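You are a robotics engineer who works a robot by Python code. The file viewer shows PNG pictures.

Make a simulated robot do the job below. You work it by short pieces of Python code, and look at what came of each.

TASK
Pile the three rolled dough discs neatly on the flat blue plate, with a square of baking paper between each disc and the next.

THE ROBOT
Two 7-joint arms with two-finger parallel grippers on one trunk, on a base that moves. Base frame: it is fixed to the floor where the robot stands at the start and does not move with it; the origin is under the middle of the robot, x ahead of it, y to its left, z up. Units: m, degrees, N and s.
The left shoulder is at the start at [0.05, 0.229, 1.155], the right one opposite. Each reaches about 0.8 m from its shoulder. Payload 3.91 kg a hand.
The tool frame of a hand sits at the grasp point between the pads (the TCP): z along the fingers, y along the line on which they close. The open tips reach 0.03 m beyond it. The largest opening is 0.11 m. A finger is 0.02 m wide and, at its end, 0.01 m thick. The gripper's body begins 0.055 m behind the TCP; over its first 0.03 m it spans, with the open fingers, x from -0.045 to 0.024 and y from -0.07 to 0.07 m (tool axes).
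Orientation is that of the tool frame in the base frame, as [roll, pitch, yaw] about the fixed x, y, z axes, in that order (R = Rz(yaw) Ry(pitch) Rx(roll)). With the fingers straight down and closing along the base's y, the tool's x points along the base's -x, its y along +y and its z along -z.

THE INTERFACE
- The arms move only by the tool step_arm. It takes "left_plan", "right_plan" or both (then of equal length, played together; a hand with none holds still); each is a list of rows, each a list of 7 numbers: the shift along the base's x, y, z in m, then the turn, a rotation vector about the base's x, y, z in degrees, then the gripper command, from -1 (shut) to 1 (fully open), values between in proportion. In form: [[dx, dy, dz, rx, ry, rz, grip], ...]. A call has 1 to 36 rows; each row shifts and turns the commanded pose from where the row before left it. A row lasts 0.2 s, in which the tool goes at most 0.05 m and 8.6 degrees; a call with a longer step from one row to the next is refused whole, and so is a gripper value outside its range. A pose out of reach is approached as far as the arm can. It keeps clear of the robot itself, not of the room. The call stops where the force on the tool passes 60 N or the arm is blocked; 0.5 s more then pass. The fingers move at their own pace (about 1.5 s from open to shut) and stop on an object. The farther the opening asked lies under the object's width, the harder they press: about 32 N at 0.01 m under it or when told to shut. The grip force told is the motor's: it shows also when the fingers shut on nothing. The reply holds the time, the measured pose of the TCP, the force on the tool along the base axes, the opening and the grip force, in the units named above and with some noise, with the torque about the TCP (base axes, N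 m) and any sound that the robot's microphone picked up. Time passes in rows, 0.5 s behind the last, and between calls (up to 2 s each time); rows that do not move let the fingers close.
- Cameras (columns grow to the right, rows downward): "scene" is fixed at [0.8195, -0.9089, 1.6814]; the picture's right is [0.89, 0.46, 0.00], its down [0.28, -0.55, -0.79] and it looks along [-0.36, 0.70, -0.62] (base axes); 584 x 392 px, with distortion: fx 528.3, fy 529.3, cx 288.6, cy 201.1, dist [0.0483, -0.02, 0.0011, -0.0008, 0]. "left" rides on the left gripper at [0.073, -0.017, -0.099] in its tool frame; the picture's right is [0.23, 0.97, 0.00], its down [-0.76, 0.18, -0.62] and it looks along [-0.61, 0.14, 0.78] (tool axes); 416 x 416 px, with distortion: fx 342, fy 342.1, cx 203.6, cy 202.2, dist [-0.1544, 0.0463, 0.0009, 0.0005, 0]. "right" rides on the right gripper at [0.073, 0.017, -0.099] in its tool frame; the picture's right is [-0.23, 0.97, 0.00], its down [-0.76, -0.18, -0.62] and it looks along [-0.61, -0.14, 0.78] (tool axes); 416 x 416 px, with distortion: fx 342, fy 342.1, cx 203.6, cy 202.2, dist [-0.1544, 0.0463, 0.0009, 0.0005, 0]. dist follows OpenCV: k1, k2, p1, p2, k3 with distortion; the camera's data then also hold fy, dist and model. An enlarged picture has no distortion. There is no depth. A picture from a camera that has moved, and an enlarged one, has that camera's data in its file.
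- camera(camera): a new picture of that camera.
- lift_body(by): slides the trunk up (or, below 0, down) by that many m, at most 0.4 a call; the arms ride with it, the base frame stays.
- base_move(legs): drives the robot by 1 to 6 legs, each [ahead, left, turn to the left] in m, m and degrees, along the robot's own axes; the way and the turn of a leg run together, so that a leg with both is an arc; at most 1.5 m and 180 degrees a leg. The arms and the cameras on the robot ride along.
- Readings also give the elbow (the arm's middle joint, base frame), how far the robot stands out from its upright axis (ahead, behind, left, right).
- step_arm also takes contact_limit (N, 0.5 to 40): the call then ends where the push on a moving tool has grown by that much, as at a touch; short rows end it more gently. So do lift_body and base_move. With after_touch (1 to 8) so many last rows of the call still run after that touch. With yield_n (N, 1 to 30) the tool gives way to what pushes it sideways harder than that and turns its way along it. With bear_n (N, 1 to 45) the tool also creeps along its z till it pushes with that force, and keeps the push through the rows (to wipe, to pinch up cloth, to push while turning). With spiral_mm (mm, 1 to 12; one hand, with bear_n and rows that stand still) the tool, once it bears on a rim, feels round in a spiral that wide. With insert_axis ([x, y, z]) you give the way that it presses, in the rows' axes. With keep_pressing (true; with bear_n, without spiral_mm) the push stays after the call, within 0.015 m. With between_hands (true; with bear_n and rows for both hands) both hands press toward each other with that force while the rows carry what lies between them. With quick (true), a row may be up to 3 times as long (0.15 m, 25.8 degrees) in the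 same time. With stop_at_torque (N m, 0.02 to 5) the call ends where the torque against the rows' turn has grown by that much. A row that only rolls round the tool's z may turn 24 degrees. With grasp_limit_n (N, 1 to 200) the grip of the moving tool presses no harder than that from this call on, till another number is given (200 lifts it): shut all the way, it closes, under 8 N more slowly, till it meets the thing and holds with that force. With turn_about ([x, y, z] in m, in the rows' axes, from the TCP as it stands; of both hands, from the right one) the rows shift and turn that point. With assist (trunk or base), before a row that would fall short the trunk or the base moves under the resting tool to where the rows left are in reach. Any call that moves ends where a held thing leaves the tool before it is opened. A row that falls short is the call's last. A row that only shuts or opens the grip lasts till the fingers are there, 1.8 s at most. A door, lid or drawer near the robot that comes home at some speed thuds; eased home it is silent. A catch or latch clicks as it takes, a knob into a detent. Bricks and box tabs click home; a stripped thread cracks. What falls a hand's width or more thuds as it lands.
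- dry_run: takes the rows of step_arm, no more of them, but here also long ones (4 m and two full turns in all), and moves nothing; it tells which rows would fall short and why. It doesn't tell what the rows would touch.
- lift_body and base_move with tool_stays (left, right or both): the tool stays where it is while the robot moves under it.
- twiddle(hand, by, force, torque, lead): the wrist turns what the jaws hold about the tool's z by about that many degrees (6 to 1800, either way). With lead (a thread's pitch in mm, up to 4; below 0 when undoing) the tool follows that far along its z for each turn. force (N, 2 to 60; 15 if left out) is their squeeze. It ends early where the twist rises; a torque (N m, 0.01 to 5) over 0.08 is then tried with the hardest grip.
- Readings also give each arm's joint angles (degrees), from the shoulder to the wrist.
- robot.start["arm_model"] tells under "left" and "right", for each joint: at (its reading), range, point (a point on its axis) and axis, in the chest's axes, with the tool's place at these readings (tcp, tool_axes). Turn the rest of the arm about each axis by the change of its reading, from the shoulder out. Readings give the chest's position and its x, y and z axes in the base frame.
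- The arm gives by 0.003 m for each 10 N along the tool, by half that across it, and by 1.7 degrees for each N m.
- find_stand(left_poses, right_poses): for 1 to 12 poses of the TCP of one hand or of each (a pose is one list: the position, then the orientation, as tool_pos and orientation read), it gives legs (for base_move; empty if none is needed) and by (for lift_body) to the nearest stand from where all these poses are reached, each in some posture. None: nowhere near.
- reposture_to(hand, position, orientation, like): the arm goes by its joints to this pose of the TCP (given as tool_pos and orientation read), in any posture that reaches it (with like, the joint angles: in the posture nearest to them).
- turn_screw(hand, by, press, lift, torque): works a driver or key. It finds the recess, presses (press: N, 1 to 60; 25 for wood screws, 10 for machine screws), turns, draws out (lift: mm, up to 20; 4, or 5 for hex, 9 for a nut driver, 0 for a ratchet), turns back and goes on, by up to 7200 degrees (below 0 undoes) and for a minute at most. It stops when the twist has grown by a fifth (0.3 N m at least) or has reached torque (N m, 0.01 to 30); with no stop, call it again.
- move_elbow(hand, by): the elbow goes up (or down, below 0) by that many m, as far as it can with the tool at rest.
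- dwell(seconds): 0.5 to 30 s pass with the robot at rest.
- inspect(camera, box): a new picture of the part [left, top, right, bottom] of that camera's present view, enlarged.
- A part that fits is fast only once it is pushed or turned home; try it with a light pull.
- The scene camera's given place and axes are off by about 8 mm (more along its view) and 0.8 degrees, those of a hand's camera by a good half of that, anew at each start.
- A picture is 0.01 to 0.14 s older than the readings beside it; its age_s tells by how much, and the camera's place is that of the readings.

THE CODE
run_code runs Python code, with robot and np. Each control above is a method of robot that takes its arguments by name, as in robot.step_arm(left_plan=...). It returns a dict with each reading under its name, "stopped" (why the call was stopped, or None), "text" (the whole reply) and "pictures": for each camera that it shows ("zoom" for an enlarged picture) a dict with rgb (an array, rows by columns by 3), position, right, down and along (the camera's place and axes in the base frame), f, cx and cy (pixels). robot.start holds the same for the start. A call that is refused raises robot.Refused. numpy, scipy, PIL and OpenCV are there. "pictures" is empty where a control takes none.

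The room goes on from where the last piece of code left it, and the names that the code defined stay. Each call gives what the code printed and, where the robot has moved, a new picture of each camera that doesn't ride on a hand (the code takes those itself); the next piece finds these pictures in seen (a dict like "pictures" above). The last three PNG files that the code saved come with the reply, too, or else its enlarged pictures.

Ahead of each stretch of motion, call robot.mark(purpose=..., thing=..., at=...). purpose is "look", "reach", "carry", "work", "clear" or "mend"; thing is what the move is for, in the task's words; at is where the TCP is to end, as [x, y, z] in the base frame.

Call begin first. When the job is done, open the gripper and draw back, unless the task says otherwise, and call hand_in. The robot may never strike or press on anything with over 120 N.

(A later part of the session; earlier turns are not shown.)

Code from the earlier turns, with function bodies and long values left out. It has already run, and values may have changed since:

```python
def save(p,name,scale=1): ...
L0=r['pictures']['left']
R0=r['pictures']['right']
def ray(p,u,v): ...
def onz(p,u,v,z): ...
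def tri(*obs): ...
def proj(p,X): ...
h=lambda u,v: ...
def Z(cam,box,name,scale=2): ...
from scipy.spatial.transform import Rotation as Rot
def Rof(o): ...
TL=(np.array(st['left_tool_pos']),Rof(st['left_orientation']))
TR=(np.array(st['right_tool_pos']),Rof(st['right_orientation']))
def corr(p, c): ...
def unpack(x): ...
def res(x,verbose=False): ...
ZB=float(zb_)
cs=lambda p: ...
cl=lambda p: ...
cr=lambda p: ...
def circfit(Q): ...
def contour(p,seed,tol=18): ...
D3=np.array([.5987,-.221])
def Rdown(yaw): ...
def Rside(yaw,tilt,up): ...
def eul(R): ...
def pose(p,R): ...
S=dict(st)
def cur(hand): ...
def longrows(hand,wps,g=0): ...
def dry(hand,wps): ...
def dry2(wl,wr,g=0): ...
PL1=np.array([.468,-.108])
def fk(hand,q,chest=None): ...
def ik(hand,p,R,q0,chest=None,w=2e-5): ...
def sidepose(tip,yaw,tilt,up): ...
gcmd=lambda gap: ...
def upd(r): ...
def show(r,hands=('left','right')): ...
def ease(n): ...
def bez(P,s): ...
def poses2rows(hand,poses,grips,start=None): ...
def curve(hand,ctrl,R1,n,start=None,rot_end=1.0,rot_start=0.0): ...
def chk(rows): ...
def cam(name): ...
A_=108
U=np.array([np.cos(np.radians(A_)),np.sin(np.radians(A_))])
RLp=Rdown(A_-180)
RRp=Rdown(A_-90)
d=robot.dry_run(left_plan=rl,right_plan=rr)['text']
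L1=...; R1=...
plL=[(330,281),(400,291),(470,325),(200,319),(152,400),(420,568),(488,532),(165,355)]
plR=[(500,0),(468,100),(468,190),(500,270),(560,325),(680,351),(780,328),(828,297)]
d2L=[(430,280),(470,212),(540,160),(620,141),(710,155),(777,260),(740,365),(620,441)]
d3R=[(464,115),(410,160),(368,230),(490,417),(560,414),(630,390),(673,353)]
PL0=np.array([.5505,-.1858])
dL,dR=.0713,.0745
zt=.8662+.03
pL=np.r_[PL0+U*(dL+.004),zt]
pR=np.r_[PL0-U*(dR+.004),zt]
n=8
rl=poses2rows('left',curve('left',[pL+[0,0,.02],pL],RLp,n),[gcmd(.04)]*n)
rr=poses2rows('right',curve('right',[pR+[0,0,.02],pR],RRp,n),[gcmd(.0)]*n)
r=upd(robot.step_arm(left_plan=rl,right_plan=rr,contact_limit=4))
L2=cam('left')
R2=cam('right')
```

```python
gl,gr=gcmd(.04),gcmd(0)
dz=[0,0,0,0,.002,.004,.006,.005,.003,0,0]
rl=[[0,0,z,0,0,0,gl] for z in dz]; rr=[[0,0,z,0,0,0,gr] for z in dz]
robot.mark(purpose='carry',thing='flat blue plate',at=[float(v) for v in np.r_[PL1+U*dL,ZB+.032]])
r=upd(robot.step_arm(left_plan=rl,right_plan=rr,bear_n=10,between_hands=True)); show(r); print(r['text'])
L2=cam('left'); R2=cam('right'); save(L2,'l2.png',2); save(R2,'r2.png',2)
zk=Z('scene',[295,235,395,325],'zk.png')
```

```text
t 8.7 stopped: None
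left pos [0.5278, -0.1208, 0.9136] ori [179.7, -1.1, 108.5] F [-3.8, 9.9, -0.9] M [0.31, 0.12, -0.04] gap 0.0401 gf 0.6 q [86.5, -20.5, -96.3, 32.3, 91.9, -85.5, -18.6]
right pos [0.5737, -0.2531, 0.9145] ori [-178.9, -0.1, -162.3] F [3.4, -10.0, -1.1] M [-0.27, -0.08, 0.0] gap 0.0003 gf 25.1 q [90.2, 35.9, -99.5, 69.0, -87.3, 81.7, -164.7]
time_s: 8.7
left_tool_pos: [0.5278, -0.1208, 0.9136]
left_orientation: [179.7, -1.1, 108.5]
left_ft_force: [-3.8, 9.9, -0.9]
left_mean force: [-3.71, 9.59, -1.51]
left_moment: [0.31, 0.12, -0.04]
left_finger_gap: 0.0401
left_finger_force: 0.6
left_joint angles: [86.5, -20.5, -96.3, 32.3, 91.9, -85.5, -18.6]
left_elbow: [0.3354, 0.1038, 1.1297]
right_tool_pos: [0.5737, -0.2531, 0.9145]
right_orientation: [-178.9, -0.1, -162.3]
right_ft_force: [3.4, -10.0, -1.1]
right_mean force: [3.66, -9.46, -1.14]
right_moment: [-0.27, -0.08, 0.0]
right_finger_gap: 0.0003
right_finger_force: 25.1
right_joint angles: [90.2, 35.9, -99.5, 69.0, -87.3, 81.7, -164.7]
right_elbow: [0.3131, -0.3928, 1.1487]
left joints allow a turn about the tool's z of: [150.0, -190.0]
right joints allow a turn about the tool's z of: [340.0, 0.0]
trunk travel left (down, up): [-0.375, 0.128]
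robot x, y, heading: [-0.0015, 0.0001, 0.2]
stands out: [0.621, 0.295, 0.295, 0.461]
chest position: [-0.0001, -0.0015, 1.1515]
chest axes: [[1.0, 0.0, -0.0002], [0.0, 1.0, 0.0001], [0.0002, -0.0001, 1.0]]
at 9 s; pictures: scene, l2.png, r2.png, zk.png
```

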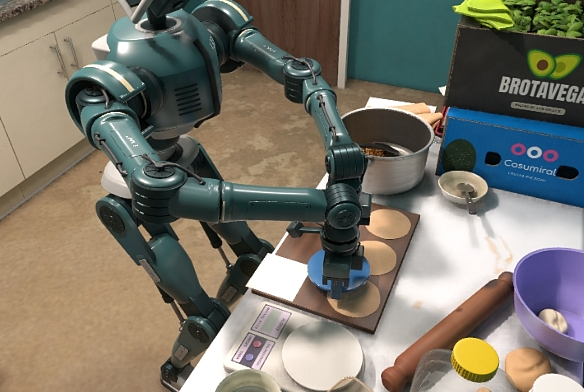

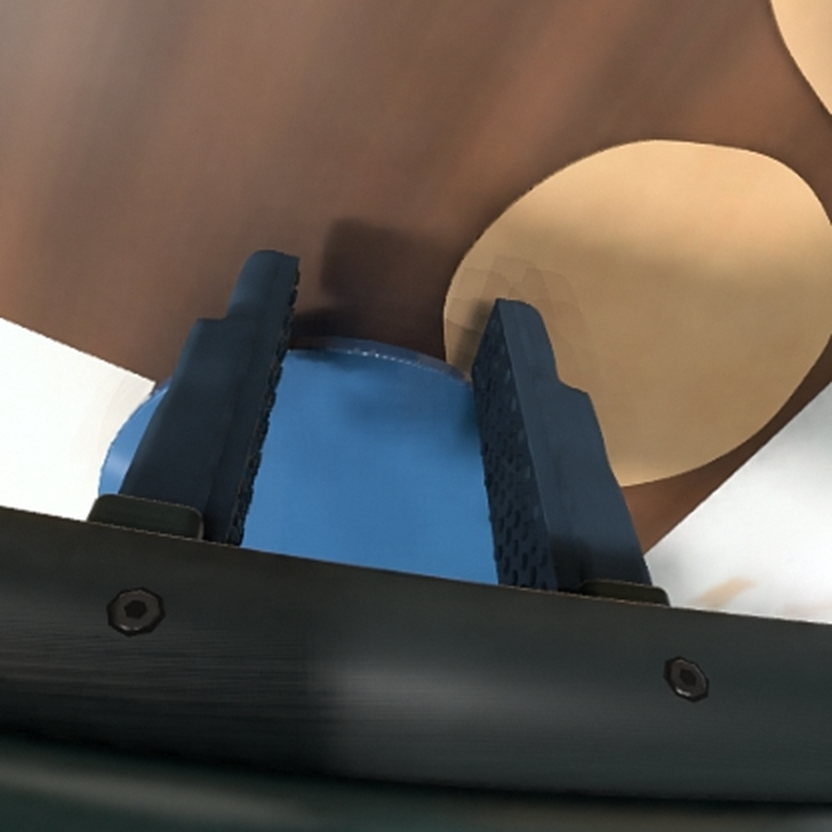

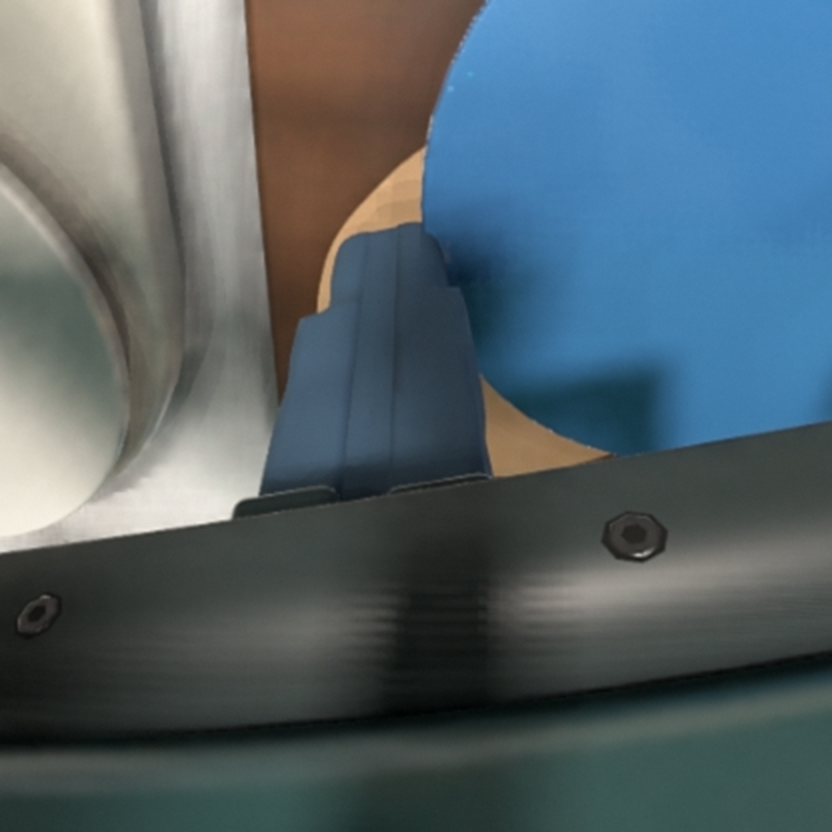

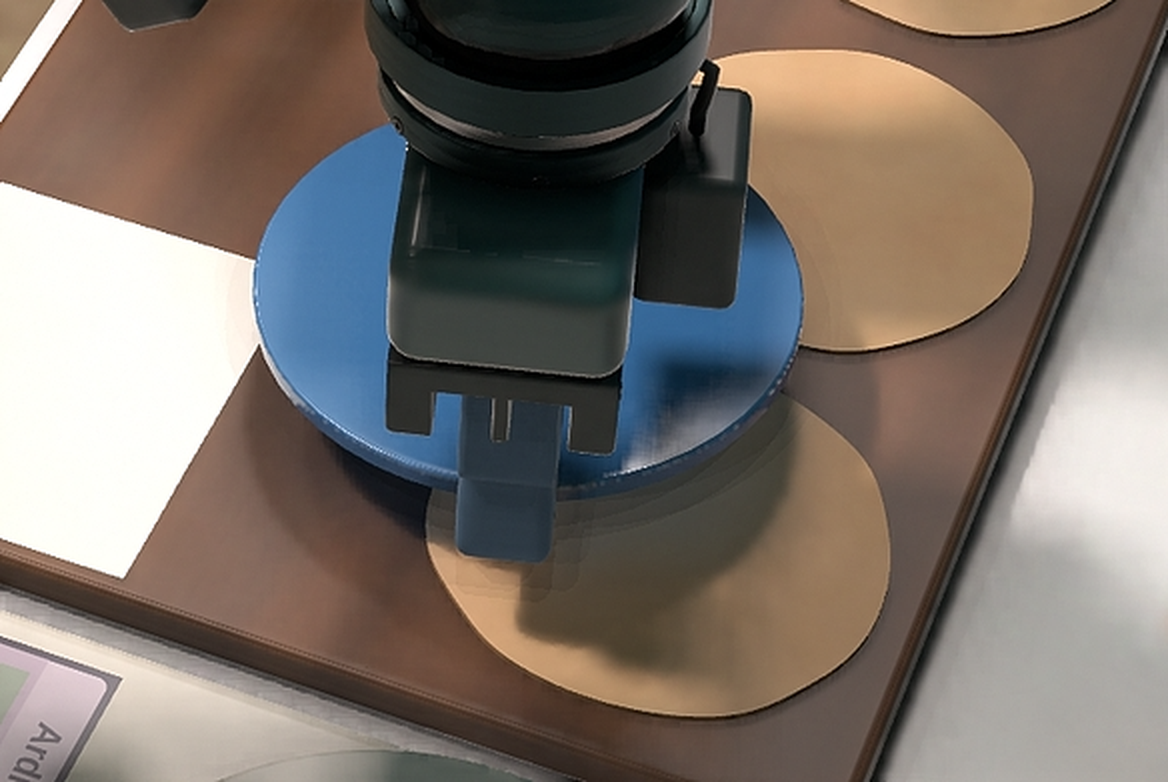

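```python
PL1=np.array([.466,-.1075]); c0=np.array([.5513,-.1858])
D=np.r_[PL1-c0,-.0205]
n=14; pts=[bez([np.zeros(3),[D[0]*.5,D[1]*.5,.002],[D[0],D[1],.002],[D[0],D[1],-.005],[D[0],D[1],D[2]+.003]],s) for s in ease(n)]
pts+=[D+[0,0,.0015],D,D,D,D]
dd=np.diff(np.vstack([np.zeros(3),pts]),axis=0)
rl=[[*map(float,d),0,0,0,gl] for d in dd]; rr=[[*map(float,d),0,0,0,gr] for d in dd]
print(robot.dry_run(left_plan=rl,right_plan=rr)['text'])
r=upd(robot.step_arm(left_plan=rl,right_plan=rr,bear_n=10,between_hands=True)); show(r); print(r.get('left_mean force'),r.get('right_mean force'))
L2=cam('left'); R2=cam('right'); save(L2,'l2.png',2); save(R2,'r2.png',2)
zk=Z('scene',[240,190,420,330],'zk.png')
```

```text
every row is in reach
t 12.6 stopped: None
left pos [0.4501, -0.0619, 0.8979] ori [179.6, 1.4, 108.2] F [-3.1, 9.6, 6.1] M [-0.79, -0.28, -0.05] gap 0.0399 gf 0.0 q [85.8, 3.1, -96.6, 79.1, 86.8, -81.2, 4.7]
right pos [0.4814, -0.1551, 0.9007] ori [-179.9, 0.2, -162.2] F [-0.9, -12.0, 12.5] M [0.22, 0.01, 0.05] gap 0.0003 gf 25.0 q [89.2, 36.4, -100.0, 94.7, -91.7, 79.6, -139.2]
[-3.36, 8.64, 5.59] [0.33, -12.12, 12.09]
at 13 s; pictures: scene, l2.png, r2.png, zk.png
```

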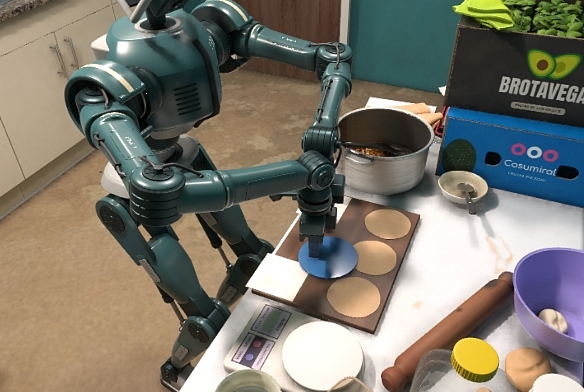

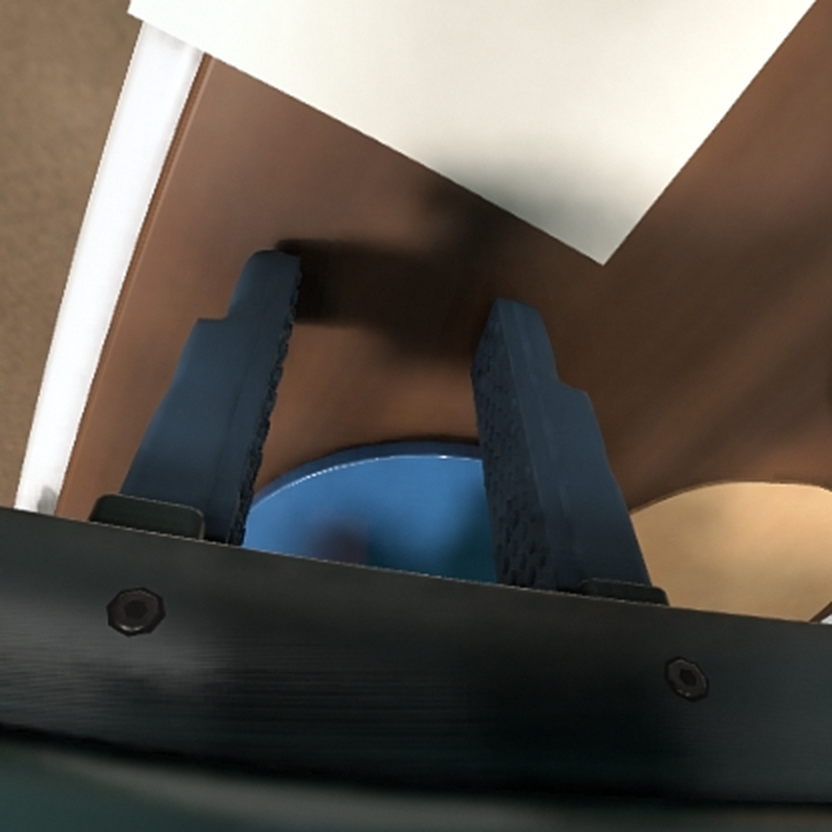

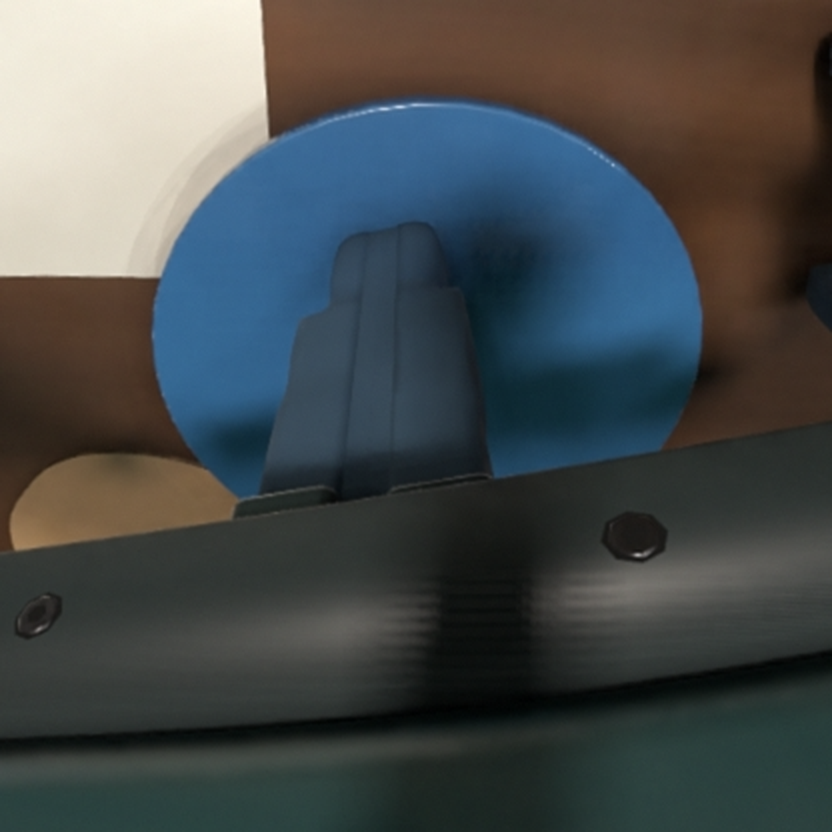

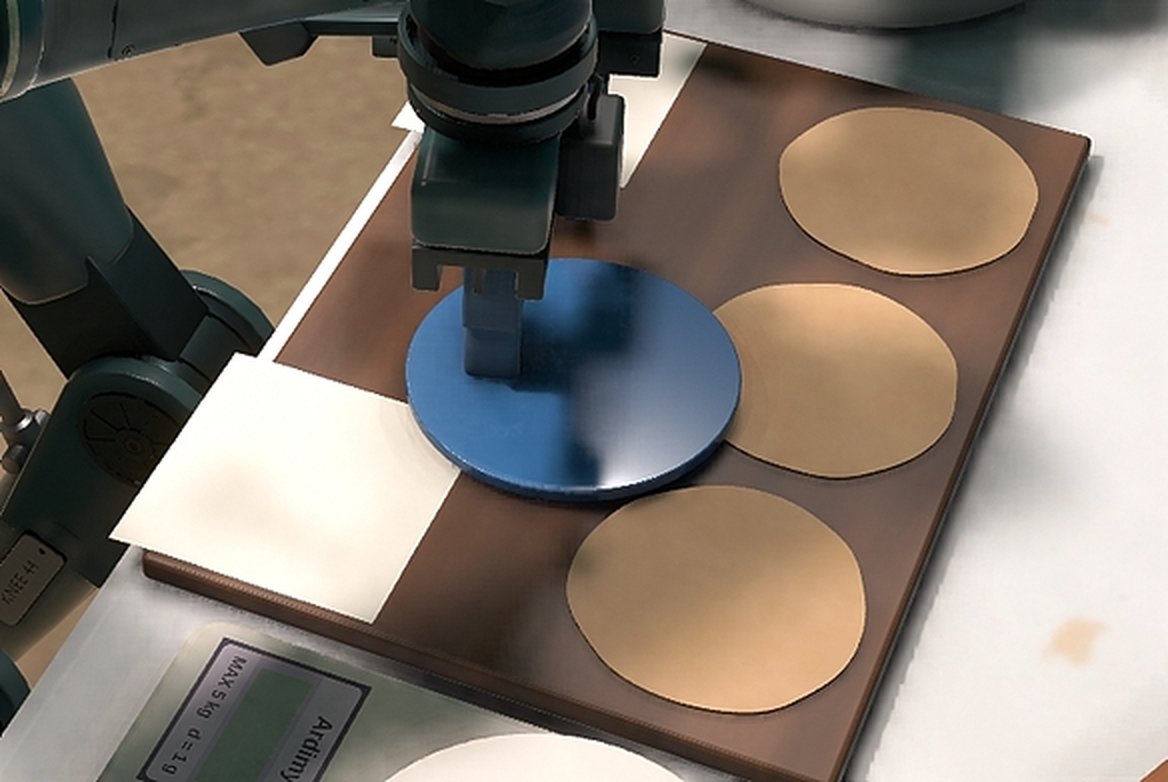

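```python
plR=[(425,102),(270,142),(180,225),(153,335),(185,447),(702,320),(665,450),(613,166),(670,232)]
plL=[(440,456),(350,461),(290,481),(250,503),(480,459)]
plS=[(406,370),(741,375),(580,489),(480,465),(680,468),(600,259),(690,293),(450,293)]
for z in [.868,.870,.872]:
    a=circfit([onz(cs(zk),*h(*q),z) for q in plS]); b=circfit([onz(cr(R2),*h(*q),z) for q in plR]); c=circfit([onz(cl(L2),*h(*q),z) for q in plL])
    print(z,a[0],round(a[1],4),b[0],round(b[1],4),c[0],round(c[1],4))
print('paper2',onz(cs(zk),*h(110,538),ZB),onz(cs(zk),*h(235,352),ZB),onz(cs(zk),*h(374,622),ZB))
print('paper1',onz(cl(L2),*h(128,13),ZB),onz(cl(L2),*h(604,264),ZB))
print('board edge',onz(cl(L2),*h(208,57),ZB),onz(cl(L2),*h(62,515),ZB),'table edge',onz(cl(L2),*h(143,22),.848),onz(cl(L2),*h(14,505),.848))
zl=Z('left',[30,0,150,120],'zl.png')
```

```text
0.868 [ 0.5091 -0.1415] 0.0634 [ 0.5122 -0.1475] 0.0649 [ 0.5122 -0.1502] 0.0674
0.87 [ 0.5098 -0.1434] 0.0632 [ 0.5107 -0.1476] 0.0639 [ 0.5105 -0.1476] 0.0663
0.872 [ 0.5106 -0.1453] 0.0631 [ 0.5092 -0.1478] 0.0629 [ 0.5089 -0.1451] 0.0652
paper2 [ 0.3904 -0.2901  0.8625] [ 0.3852 -0.1852  0.8625] [ 0.4941 -0.2838  0.8625]
paper1 [ 0.3786 -0.0335  0.8625] [ 0.4832 -0.0288  0.8625]
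board edge [ 0.3942 -0.0336  0.8625] [ 0.4019 -0.1752  0.8625] table edge [ 0.3783 -0.0382  0.848 ] [ 0.3852 -0.2001  0.848 ]
at 13 s; pictures: zl.png
```

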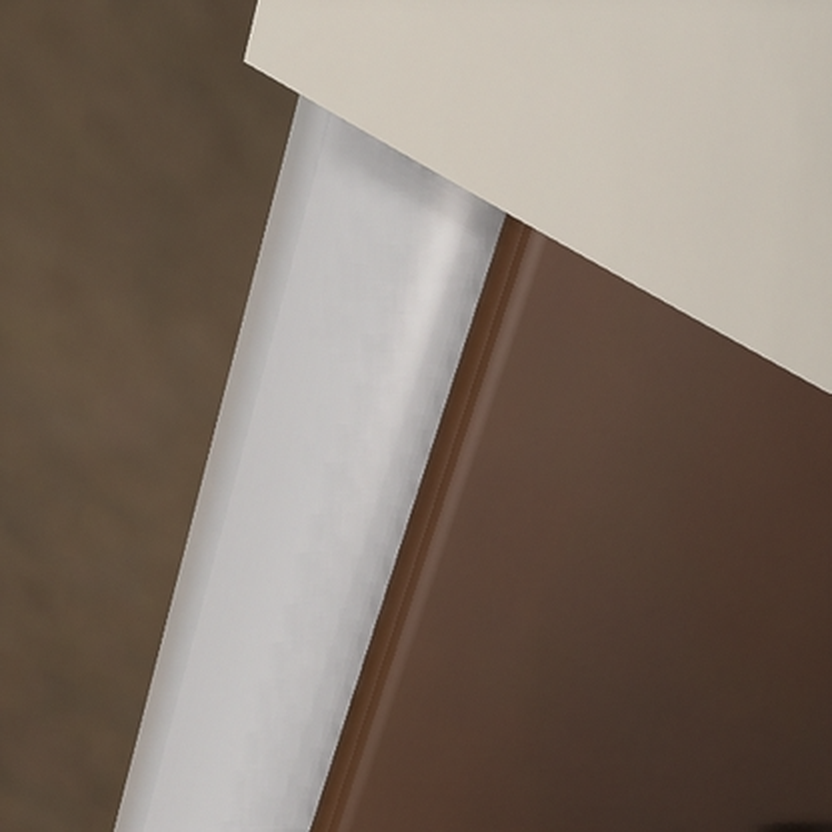

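```python
def totool(p,T):
    q=dict(p); t,R=T
    q['position']=R.T@(np.array(p['position'])-t)
    for k in('right','down','along'): q[k]=R.T@np.array(p[k])
    return q
CLt=totool(cl(L0),TL); CRt=totool(cr(R0),TR)
print(CLt['position'],CRt['position'])
Lp=[(370,352),(330,349),(420,362),(465,380),(130,412),(103,465),(160,388)]
Rp=[(484,0),(450,65),(428,130),(422,200),(490,385),(540,425),(605,453)]
for zz in (.022,.024,.026,.028,.030,.032):
    a=circfit([onz(CLt,*h(*q),zz) for q in Lp]); b=circfit([onz(CRt,*h(*q),zz) for q in Rp])
    print(zz,a[0],round(a[1],4),'near x',round(a[0][0]+a[1],4),b[0],round(b[1],4),'near y',round(b[0][1]-b[1],4))
Sp=[(254,293),(802,295),(560,487),(300,400),(700,455),(380,130),(760,195)]
```

```text
[ 0.0747 -0.0143 -0.0969] [ 0.0646  0.0178 -0.097 ]
0.022 [-0.0672 -0.0008] 0.0624 near x -0.0048 [0.0021 0.0737] 0.0664 near y 0.0073
0.024 [-0.0696 -0.0005] 0.0635 near x -0.0062 [0.0011 0.0746] 0.0675 near y 0.0072
0.026 [-0.072  -0.0003] 0.0645 near x -0.0075 [0.     0.0756] 0.0686 near y 0.007
0.028 [-0.0744 -0.0001] 0.0656 near x -0.0088 [-0.001   0.0765] 0.0697 near y 0.0068
0.03 [-0.0768  0.0001] 0.0666 near x -0.0102 [-0.0021  0.0775] 0.0708 near y 0.0066
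0.032 [-0.0792  0.0004] 0.0677 near x -0.0115 [-0.0031  0.0784] 0.0719 near y 0.0065
at 13 s; pictures: none, as the robot has not moved
```

```python
PLn=np.array([.510,-.147]); A_=102; U=np.array([np.cos(np.radians(A_)),np.sin(np.radians(A_))])
axt=np.r_[-U[1],U[0],0]  # horizontal, across the squeeze line
def lean(R,dirxy,deg):
    # lean so that the tips point towards dirxy
    d=np.r_[dirxy,0]; ax=np.cross([0,0,-1.],d); return Rot.from_rotvec(ax/np.linalg.norm(ax)*np.radians(deg)).as_matrix()@R
RLp=lean(Rdown(A_-180),-U,1.5); RRp=lean(Rdown(A_-90),U,2.0)
pL=np.r_[PLn+U*(dL+.007),.910]; pR=np.r_[PLn-U*(dR+.007),.912]
n=9
l0,_=cur('left'); r0,_=cur('right')
rl=poses2rows('left',curve('left',[l0+[-.003,.012,.018],pL+[0,.005,.008],pL],RLp,n),[gl]*n)+[[0,0,0,0,0,0,gl]]
rr=poses2rows('right',curve('right',[r0+[.002,-.006,.025],pR+[0,0,.008],pR],RRp,n),[gr]*n)+[[0,0,0,0,0,0,gr]]
print(robot.dry_run(left_plan=rl,right_plan=rr)['text'])
robot.mark(purpose='mend',thing='flat blue plate',at=[float(v) for v in pL])
r=upd(robot.step_arm(left_plan=rl,right_plan=rr)); show(r); print(pL,eul(RLp),pR,eul(RRp))
L2=cam('left'); R2=cam('right'); save(L2,'l2.png',2); save(R2,'r2.png',2)
zk=Z('scene',[240,190,420,330],'zk.png')
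```

```text
every row is in reach
t 15.0 stopped: None
left pos [0.4933, -0.0743, 0.906] ori [-180.0, -0.1, 102.0] F [0.2, 0.1, 0.2] M [0.02, -0.02, -0.01] gap 0.0399 gf 0.1 q [86.1, -3.1, -95.0, 63.5, 88.6, -84.1, -11.2]
right pos [0.5272, -0.2245, 0.906] ori [178.0, -0.2, -167.5] F [-0.8, 0.1, -0.6] M [-0.01, -0.02, -0.01] gap 0.0003 gf 25.3 q [88.7, 40.8, -98.1, 83.3, -88.2, 80.3, -150.1]
[ 0.4937 -0.0704  0.91  ] [np.float64(180.0), np.float64(1.4999999999999958), np.float64(102.00000000000001)] [ 0.5269 -0.2267  0.912 ] [np.float64(178.0), np.float64(1.2722218725854067e-14), np.float64(-168.0)]
at 15 s; pictures: scene, l2.png, r2.png, zk.png
```

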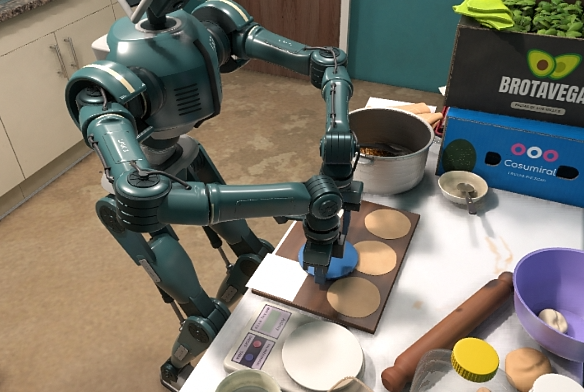

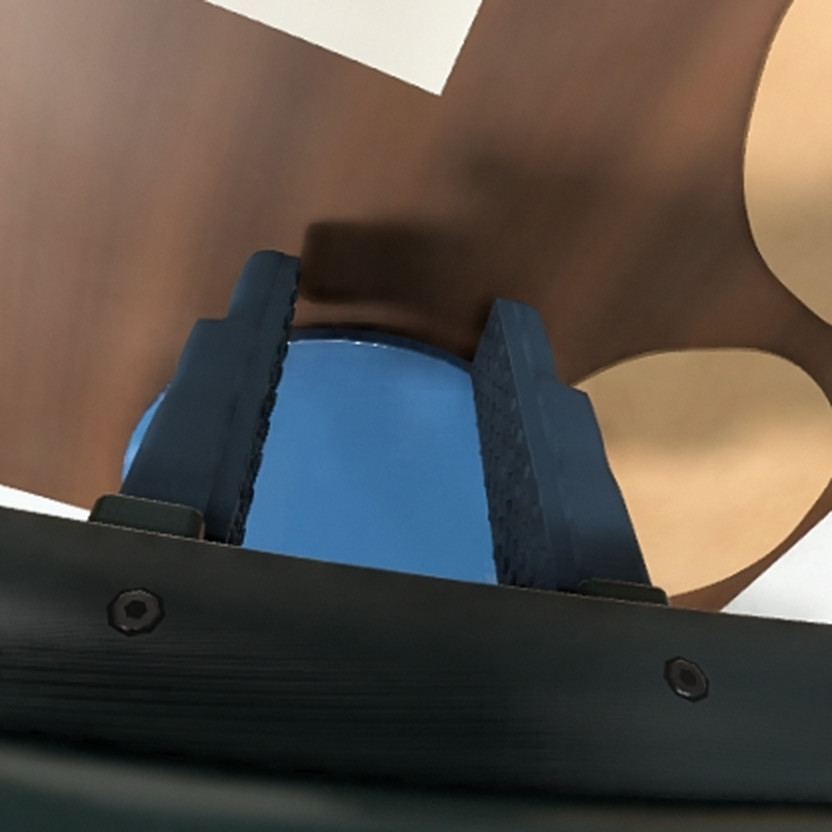

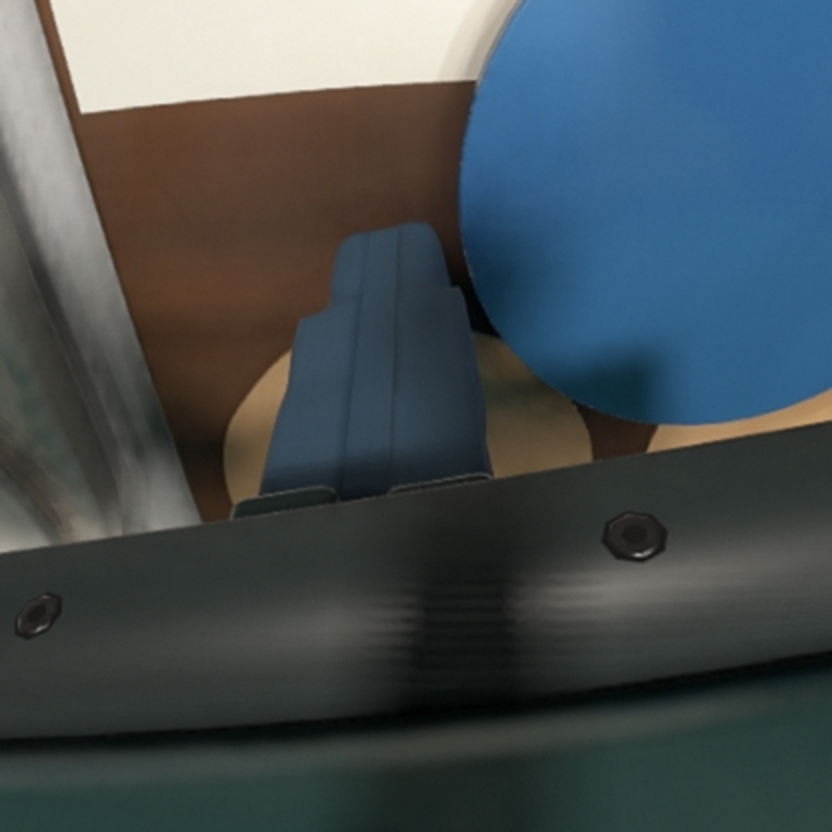

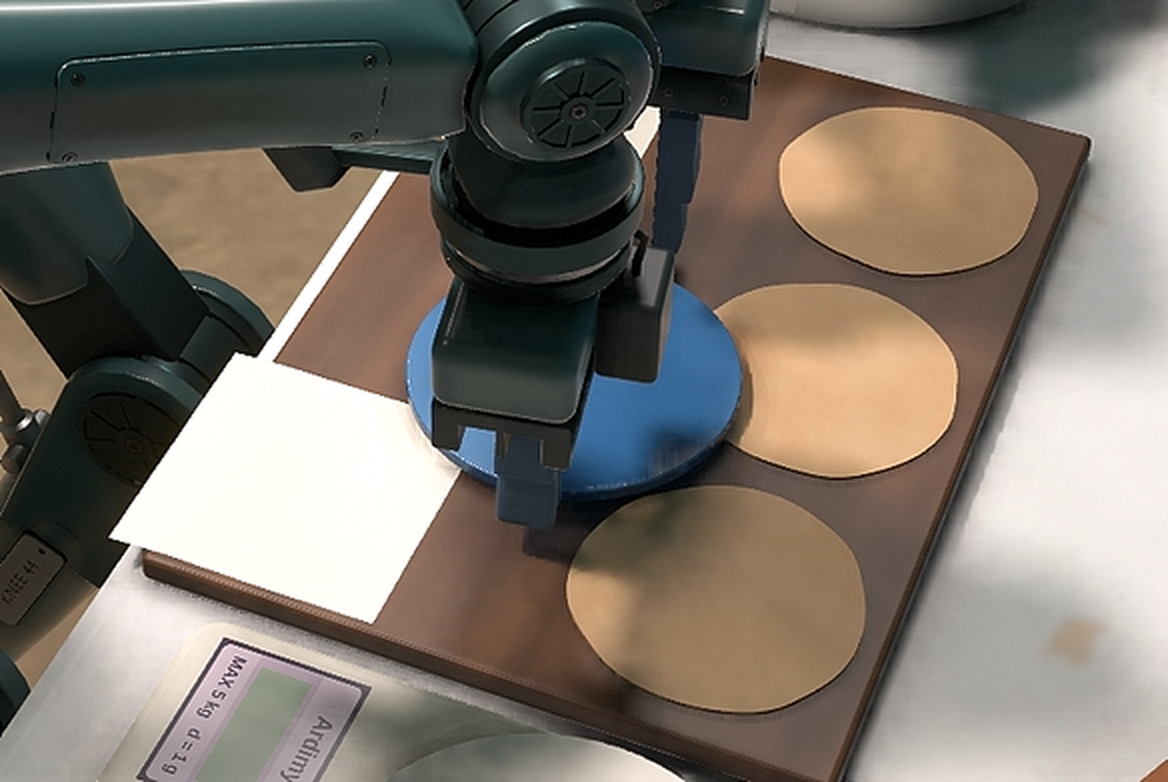

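```python
pL=np.r_[PLn+U*(.0735),.8935]; pR=np.r_[PLn-U*(.077),.8937]
n=4
rl=poses2rows('left',curve('left',[pL],RLp,n),[gl]*n); rr=poses2rows('right',curve('right',[pR],RRp,n),[gr]*n)
robot.mark(purpose='mend',thing='flat blue plate',at=[float(v) for v in pL])
r=upd(robot.step_arm(left_plan=rl,right_plan=rr,contact_limit=3)); show(r)
if r['stopped'] is None and min(r['left_tool_pos'][2],r['right_tool_pos'][2])>.892 and max(r['left_tool_pos'][2],r['right_tool_pos'][2])<.895:
    D=np.r_[PL1-PLn,0]
    pts=[np.zeros(3)]*3+[np.array([0,0,.002]),np.array([0,0,.0045])]
    pts+=[D*s+[0,0,.0055] for s in ease(8)]
    pts+=[D+[0,0,.003],D+[0,0,.001],D+[0,0,.0005],D+[0,0,.0005]]
    dd=np.diff(np.vstack([np.zeros(3),pts]),axis=0)
    rl=[[*map(float,d),0,0,0,gl] for d in dd]; rr=[[*map(float,d),0,0,0,gr] for d in dd]
    robot.mark(purpose='carry',thing='flat blue plate',at=[float(v) for v in pL+D])
    r=upd(robot.step_arm(left_plan=rl,right_plan=rr,bear_n=14,between_hands=True)); show(r)
L2=cam('left'); R2=cam('right'); save(L2,'l2.png',2); save(R2,'r2.png',2)
zk=Z('scene',[240,190,420,330],'zk.png')
```

```text
t 16.2 stopped: None
left pos [0.4952, -0.0734, 0.895] ori [-180.0, 1.7, 102.0] F [-0.7, 0.3, -0.4] M [0.01, 0.02, -0.03] gap 0.0399 gf 0.1 q [85.1, -2.6, -96.3, 63.5, 88.7, -80.8, -11.6]
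right pos [0.5251, -0.2216, 0.8932] ori [178.0, 0.2, -168.1] F [0.1, -0.9, 1.0] M [0.0, 0.01, -0.01] gap 0.0003 gf 24.7 q [87.3, 40.7, -98.5, 83.8, -89.3, 78.4, -149.0]
at 16 s; pictures: scene, l2.png, r2.png, zk.png
```

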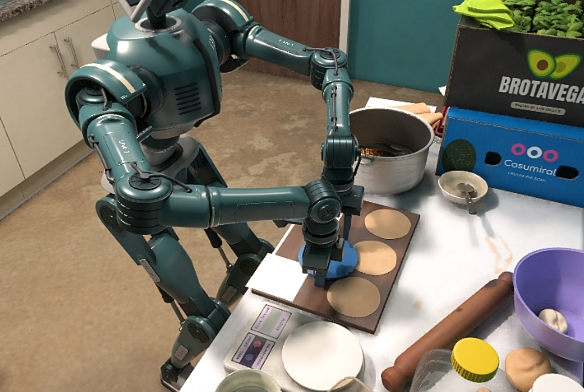

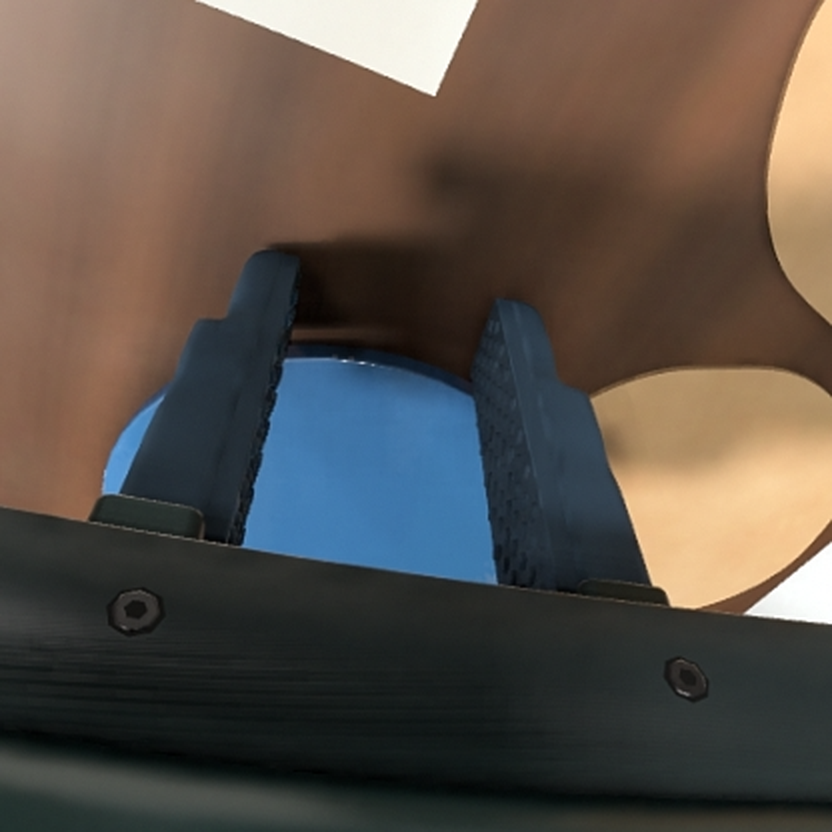

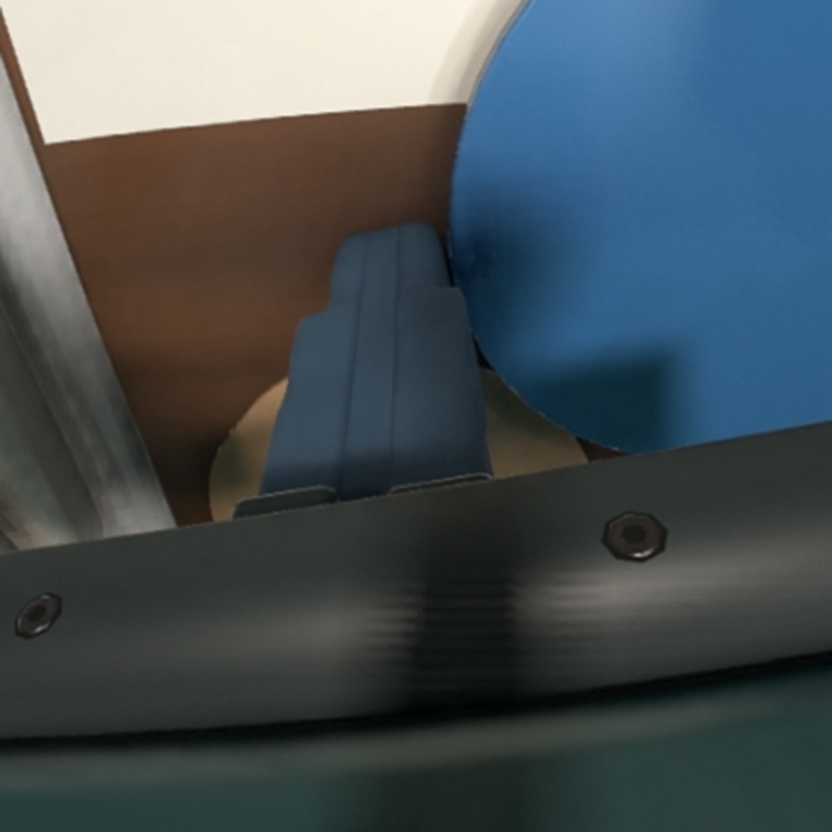

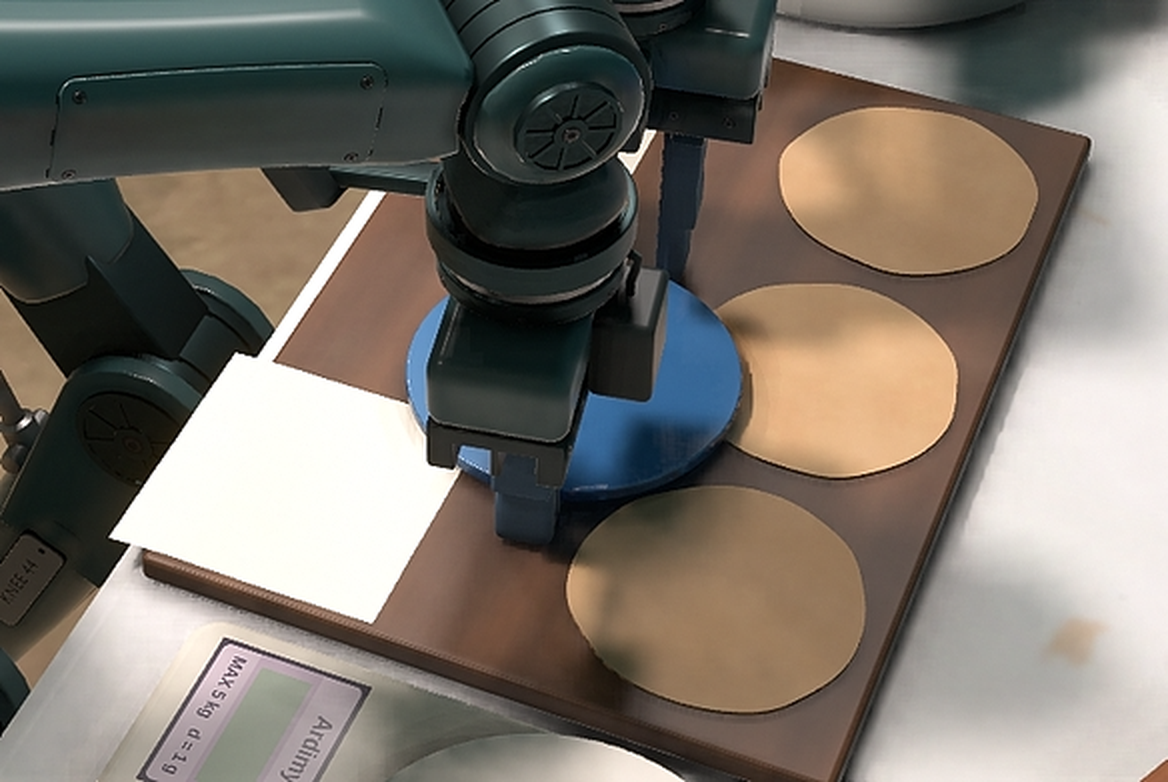

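```python
D=np.r_[PL1-PLn,0]
pts=[np.zeros(3)]*3+[np.array([0,0,.002]),np.array([0,0,.0045])]
pts+=[D*s+[0,0,.0055] for s in ease(8)]
pts+=[D+[0,0,.003],D+[0,0,.001],D+[0,0,.0007],D+[0,0,.0007]]
dd=np.diff(np.vstack([np.zeros(3),pts]),axis=0)
rl=[[*map(float,d),0,0,0,gl] for d in dd]; rr=[[*map(float,d),0,0,0,gr] for d in dd]
rl[0][2]=-.001
robot.mark(purpose='carry',thing='flat blue plate',at=[float(v) for v in pL+D])
r=upd(robot.step_arm(left_plan=rl,right_plan=rr,bear_n=14,between_hands=True)); show(r)
L2=cam('left'); R2=cam('right'); save(L2,'l2.png',2); save(R2,'r2.png',2)
zk=Z('scene',[240,190,420,330],'zk.png')
```

```text
t 19.9 stopped: None
left pos [0.4534, -0.0398, 0.8925] ori [-179.9, 0.4, 102.0] F [-3.7, 15.0, 1.4] M [0.44, 0.11, -0.1] gap 0.0402 gf 0.9 q [85.2, 6.4, -96.6, 81.2, 86.5, -81.8, -2.7]
right pos [0.4813, -0.1784, 0.8929] ori [179.1, 0.2, -168.4] F [3.4, -14.2, -0.6] M [-0.41, -0.09, 0.01] gap 0.0003 gf 24.9 q [87.4, 40.3, -99.0, 95.9, -92.6, 78.9, -135.7]
at 20 s; pictures: scene, l2.png, r2.png, zk.png
```

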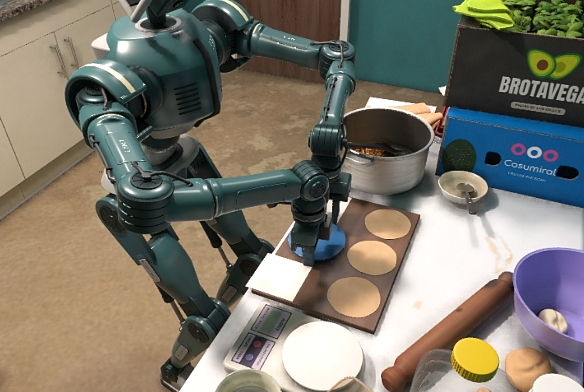

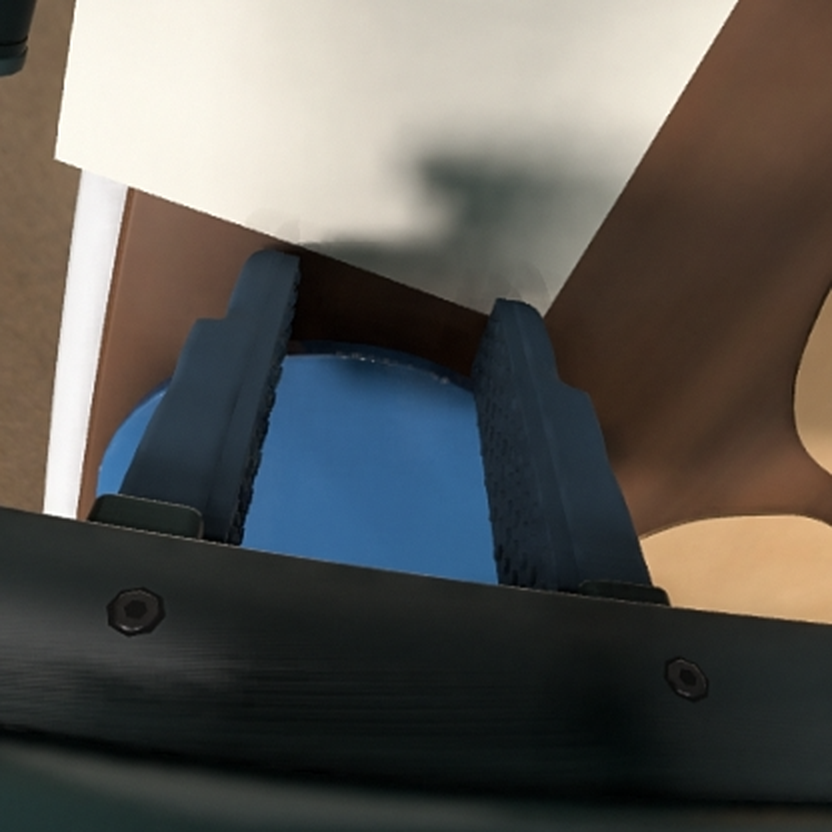

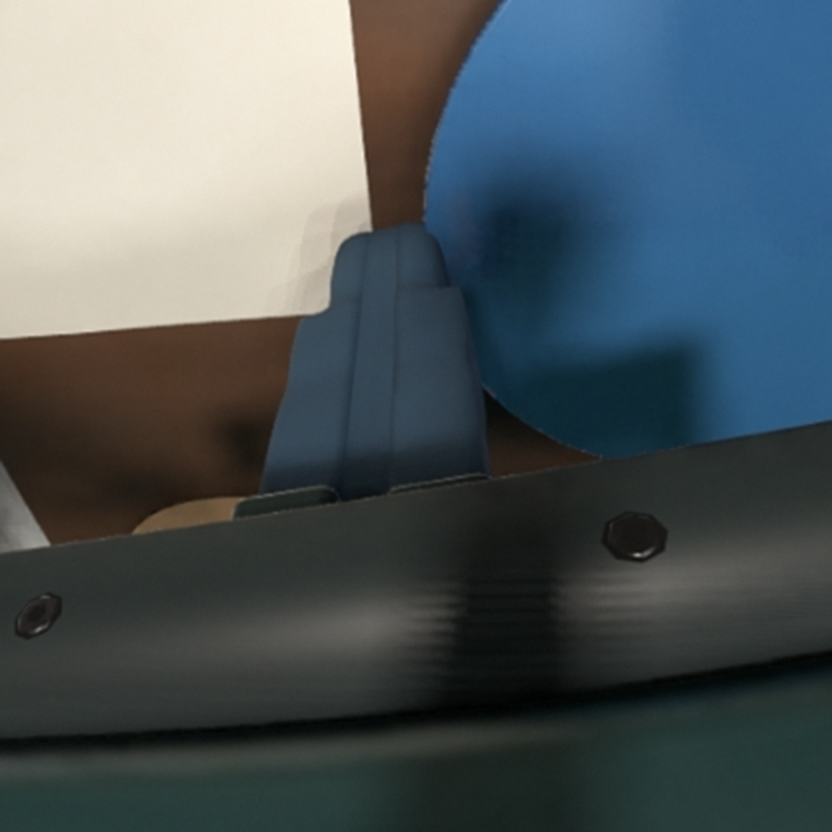

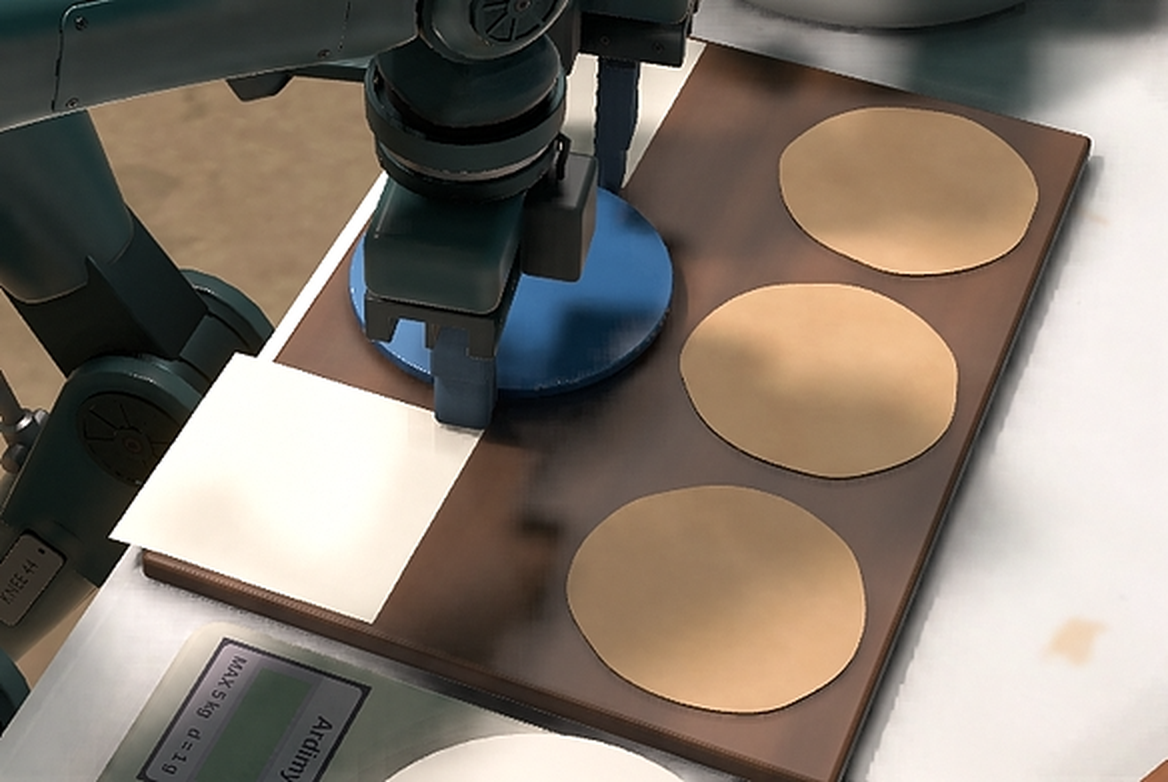

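```python
BY=2.4
def edge_x(y): return .3985-(y+.108)*np.tan(np.radians(BY))   # board's near edge
up0=([.455,-.03,.95],Rdown(-80))
for tilt in (10,20,30):
  for yaw in (BY,-15):
    a=sidepose([.365,.017,.90],yaw,50,1)
    w=[up0,a,sidepose([edge_x(.017)-.025,.017,.862],yaw,tilt,1),sidepose([edge_x(.017)-.005,.017,.862],yaw,tilt,1),sidepose([.39,.0,.93],yaw,tilt,1),sidepose([.422,-.11,.885],yaw,tilt,1),sidepose([.39,-.11,.885],yaw,tilt,1),
       sidepose([edge_x(-.238)-.03,-.238,.87],yaw,tilt,1),sidepose([edge_x(-.238)-.005,-.238,.862],yaw,tilt,1)]
    print(tilt,yaw,dry('left',w)[:230])
```

```text
10 2.4 left hand would fall short: row 3, 4, 7, 8, 9 (row 3: joint 2, 3, 6 at its end (1 is at the shoulder); short by 0.006 m and 4.0 degrees; no clear posture reaches the last pose from here; it does with the base -0.071 m ahead and -0
10 -15 left hand would fall short: row 8 (row 8: the arm would meet the robot's body; short by 0.006 m and 0.0 degrees; another posture of the arm reaches the last pose; with assist the robot looks for a place from which the rows are in 
20 2.4 left hand would fall short: row 8, 9 (row 8: the arm would meet the robot's body; short by 0.071 m and 0.0 degrees; no clear posture reaches the last pose from here; it does with the base -0.071 m ahead and -0.071 to the left; it 
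20 -15 left hand would fall short: row 8 (row 8: the arm would meet the robot's body; short by 0.007 m and 0.0 degrees; another posture of the arm reaches the last pose; with assist the robot looks for a place from which the rows are in 
30 2.4 left hand would fall short: row 8, 9 (row 8: the arm would meet the robot's body; short by 0.056 m and 0.0 degrees; no clear posture reaches the last pose from here; it does with the base -0.071 m ahead and -0.071 to the left; it 
30 -15 every row is in reach
at 20 s; pictures: scene
```

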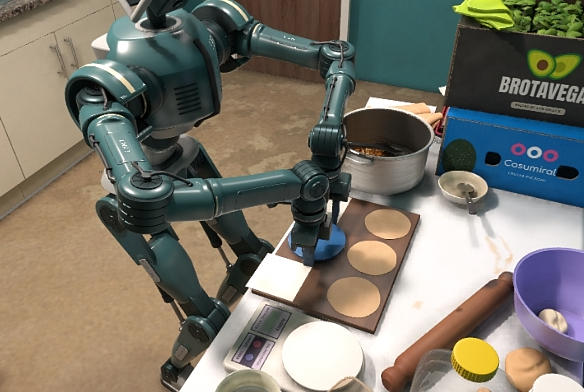

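```python
def camdist(hand,poses,pt):
    off=np.array([.073,-.017 if hand=='left' else .017,-.105])
    return round(min(np.linalg.norm(p+R@off-pt) for p,R in poses),3)
SPOON=np.array([.43,.092,1.0]); POTH=np.array([.482,.091,.964])
l0,Rl0=cur('left'); r0,Rr0=cur('right')
u3=np.r_[U,0]
pl=[(l0+u3*.004+[0,0,.0015],Rl0),(l0+u3*.008+[0,0,.006],Rl0)]; pr=[(r0-u3*.004+[0,0,.0015],Rr0),(r0-u3*.008+[0,0,.006],Rr0)]
WL=sidepose([.355,.03,.915],BY,50,1)
PIN=.031
pR=np.array([D3[0],D3[1]+PIN,ZB+.03+.018])
n=11
pl+=curve('left',[l0+[0,.005,.07],[.34,-.05,.96],WL[0]],WL[1],n,start=pl[-1],rot_start=.1)
pr+=curve('right',[r0+[.005,-.01,.05],pR+[0,0,.03],pR],Rdown(0),n,start=pr[-1])
print(camdist('left',pl,SPOON),camdist('left',pl,POTH))
rl=poses2rows('left',pl,[gl]*6+[gcmd(.09)]*(n-4)); rr=poses2rows('right',pr,[gr]*4+[gcmd(.03)]*(n-2))
print(chk(rl),chk(rr)); d=robot.dry_run(left_plan=rl,right_plan=rr)['text']; print(d)
if d.startswith('every row'):
    robot.mark(purpose='reach',thing='rolled dough disc',at=[float(v) for v in pR])
    r=upd(robot.step_arm(left_plan=rl,right_plan=rr)); show(r); print(WL[0],eul(WL[1]),pR)
    L2=cam('left'); R2=cam('right'); save(L2,'l2.png',2); save(R2,'r2.png',2)
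    zk=Z('scene',[240,190,420,330],'zk.png')
```

```text
0.056 0.091
(0.0206, 5.33) (0.0199, 1.36)
every row is in reach
t 22.9 stopped: None
left pos [0.3363, 0.0241, 0.941] ori [140.2, 1.2, 91.6] F [0.2, -0.1, 0.6] M [0.01, -0.02, -0.04] gap 0.0905 gf 0.1 q [98.1, 10.7, -111.1, 135.1, 49.5, -95.1, 40.5]
right pos [0.5966, -0.1821, 0.9117] ori [178.8, -0.1, -179.9] F [0.1, -0.5, 0.2] M [0.0, 0.01, 0.0] gap 0.03 gf 0.1 q [87.3, 24.5, -95.6, 59.2, -87.6, 82.4, -145.5]
[0.3357 0.0292 0.938 ] [np.float64(140.0), np.float64(0.0), np.float64(92.4)] [ 0.5987 -0.19    0.9105]
at 23 s; pictures: scene, l2.png, r2.png, zk.png
```

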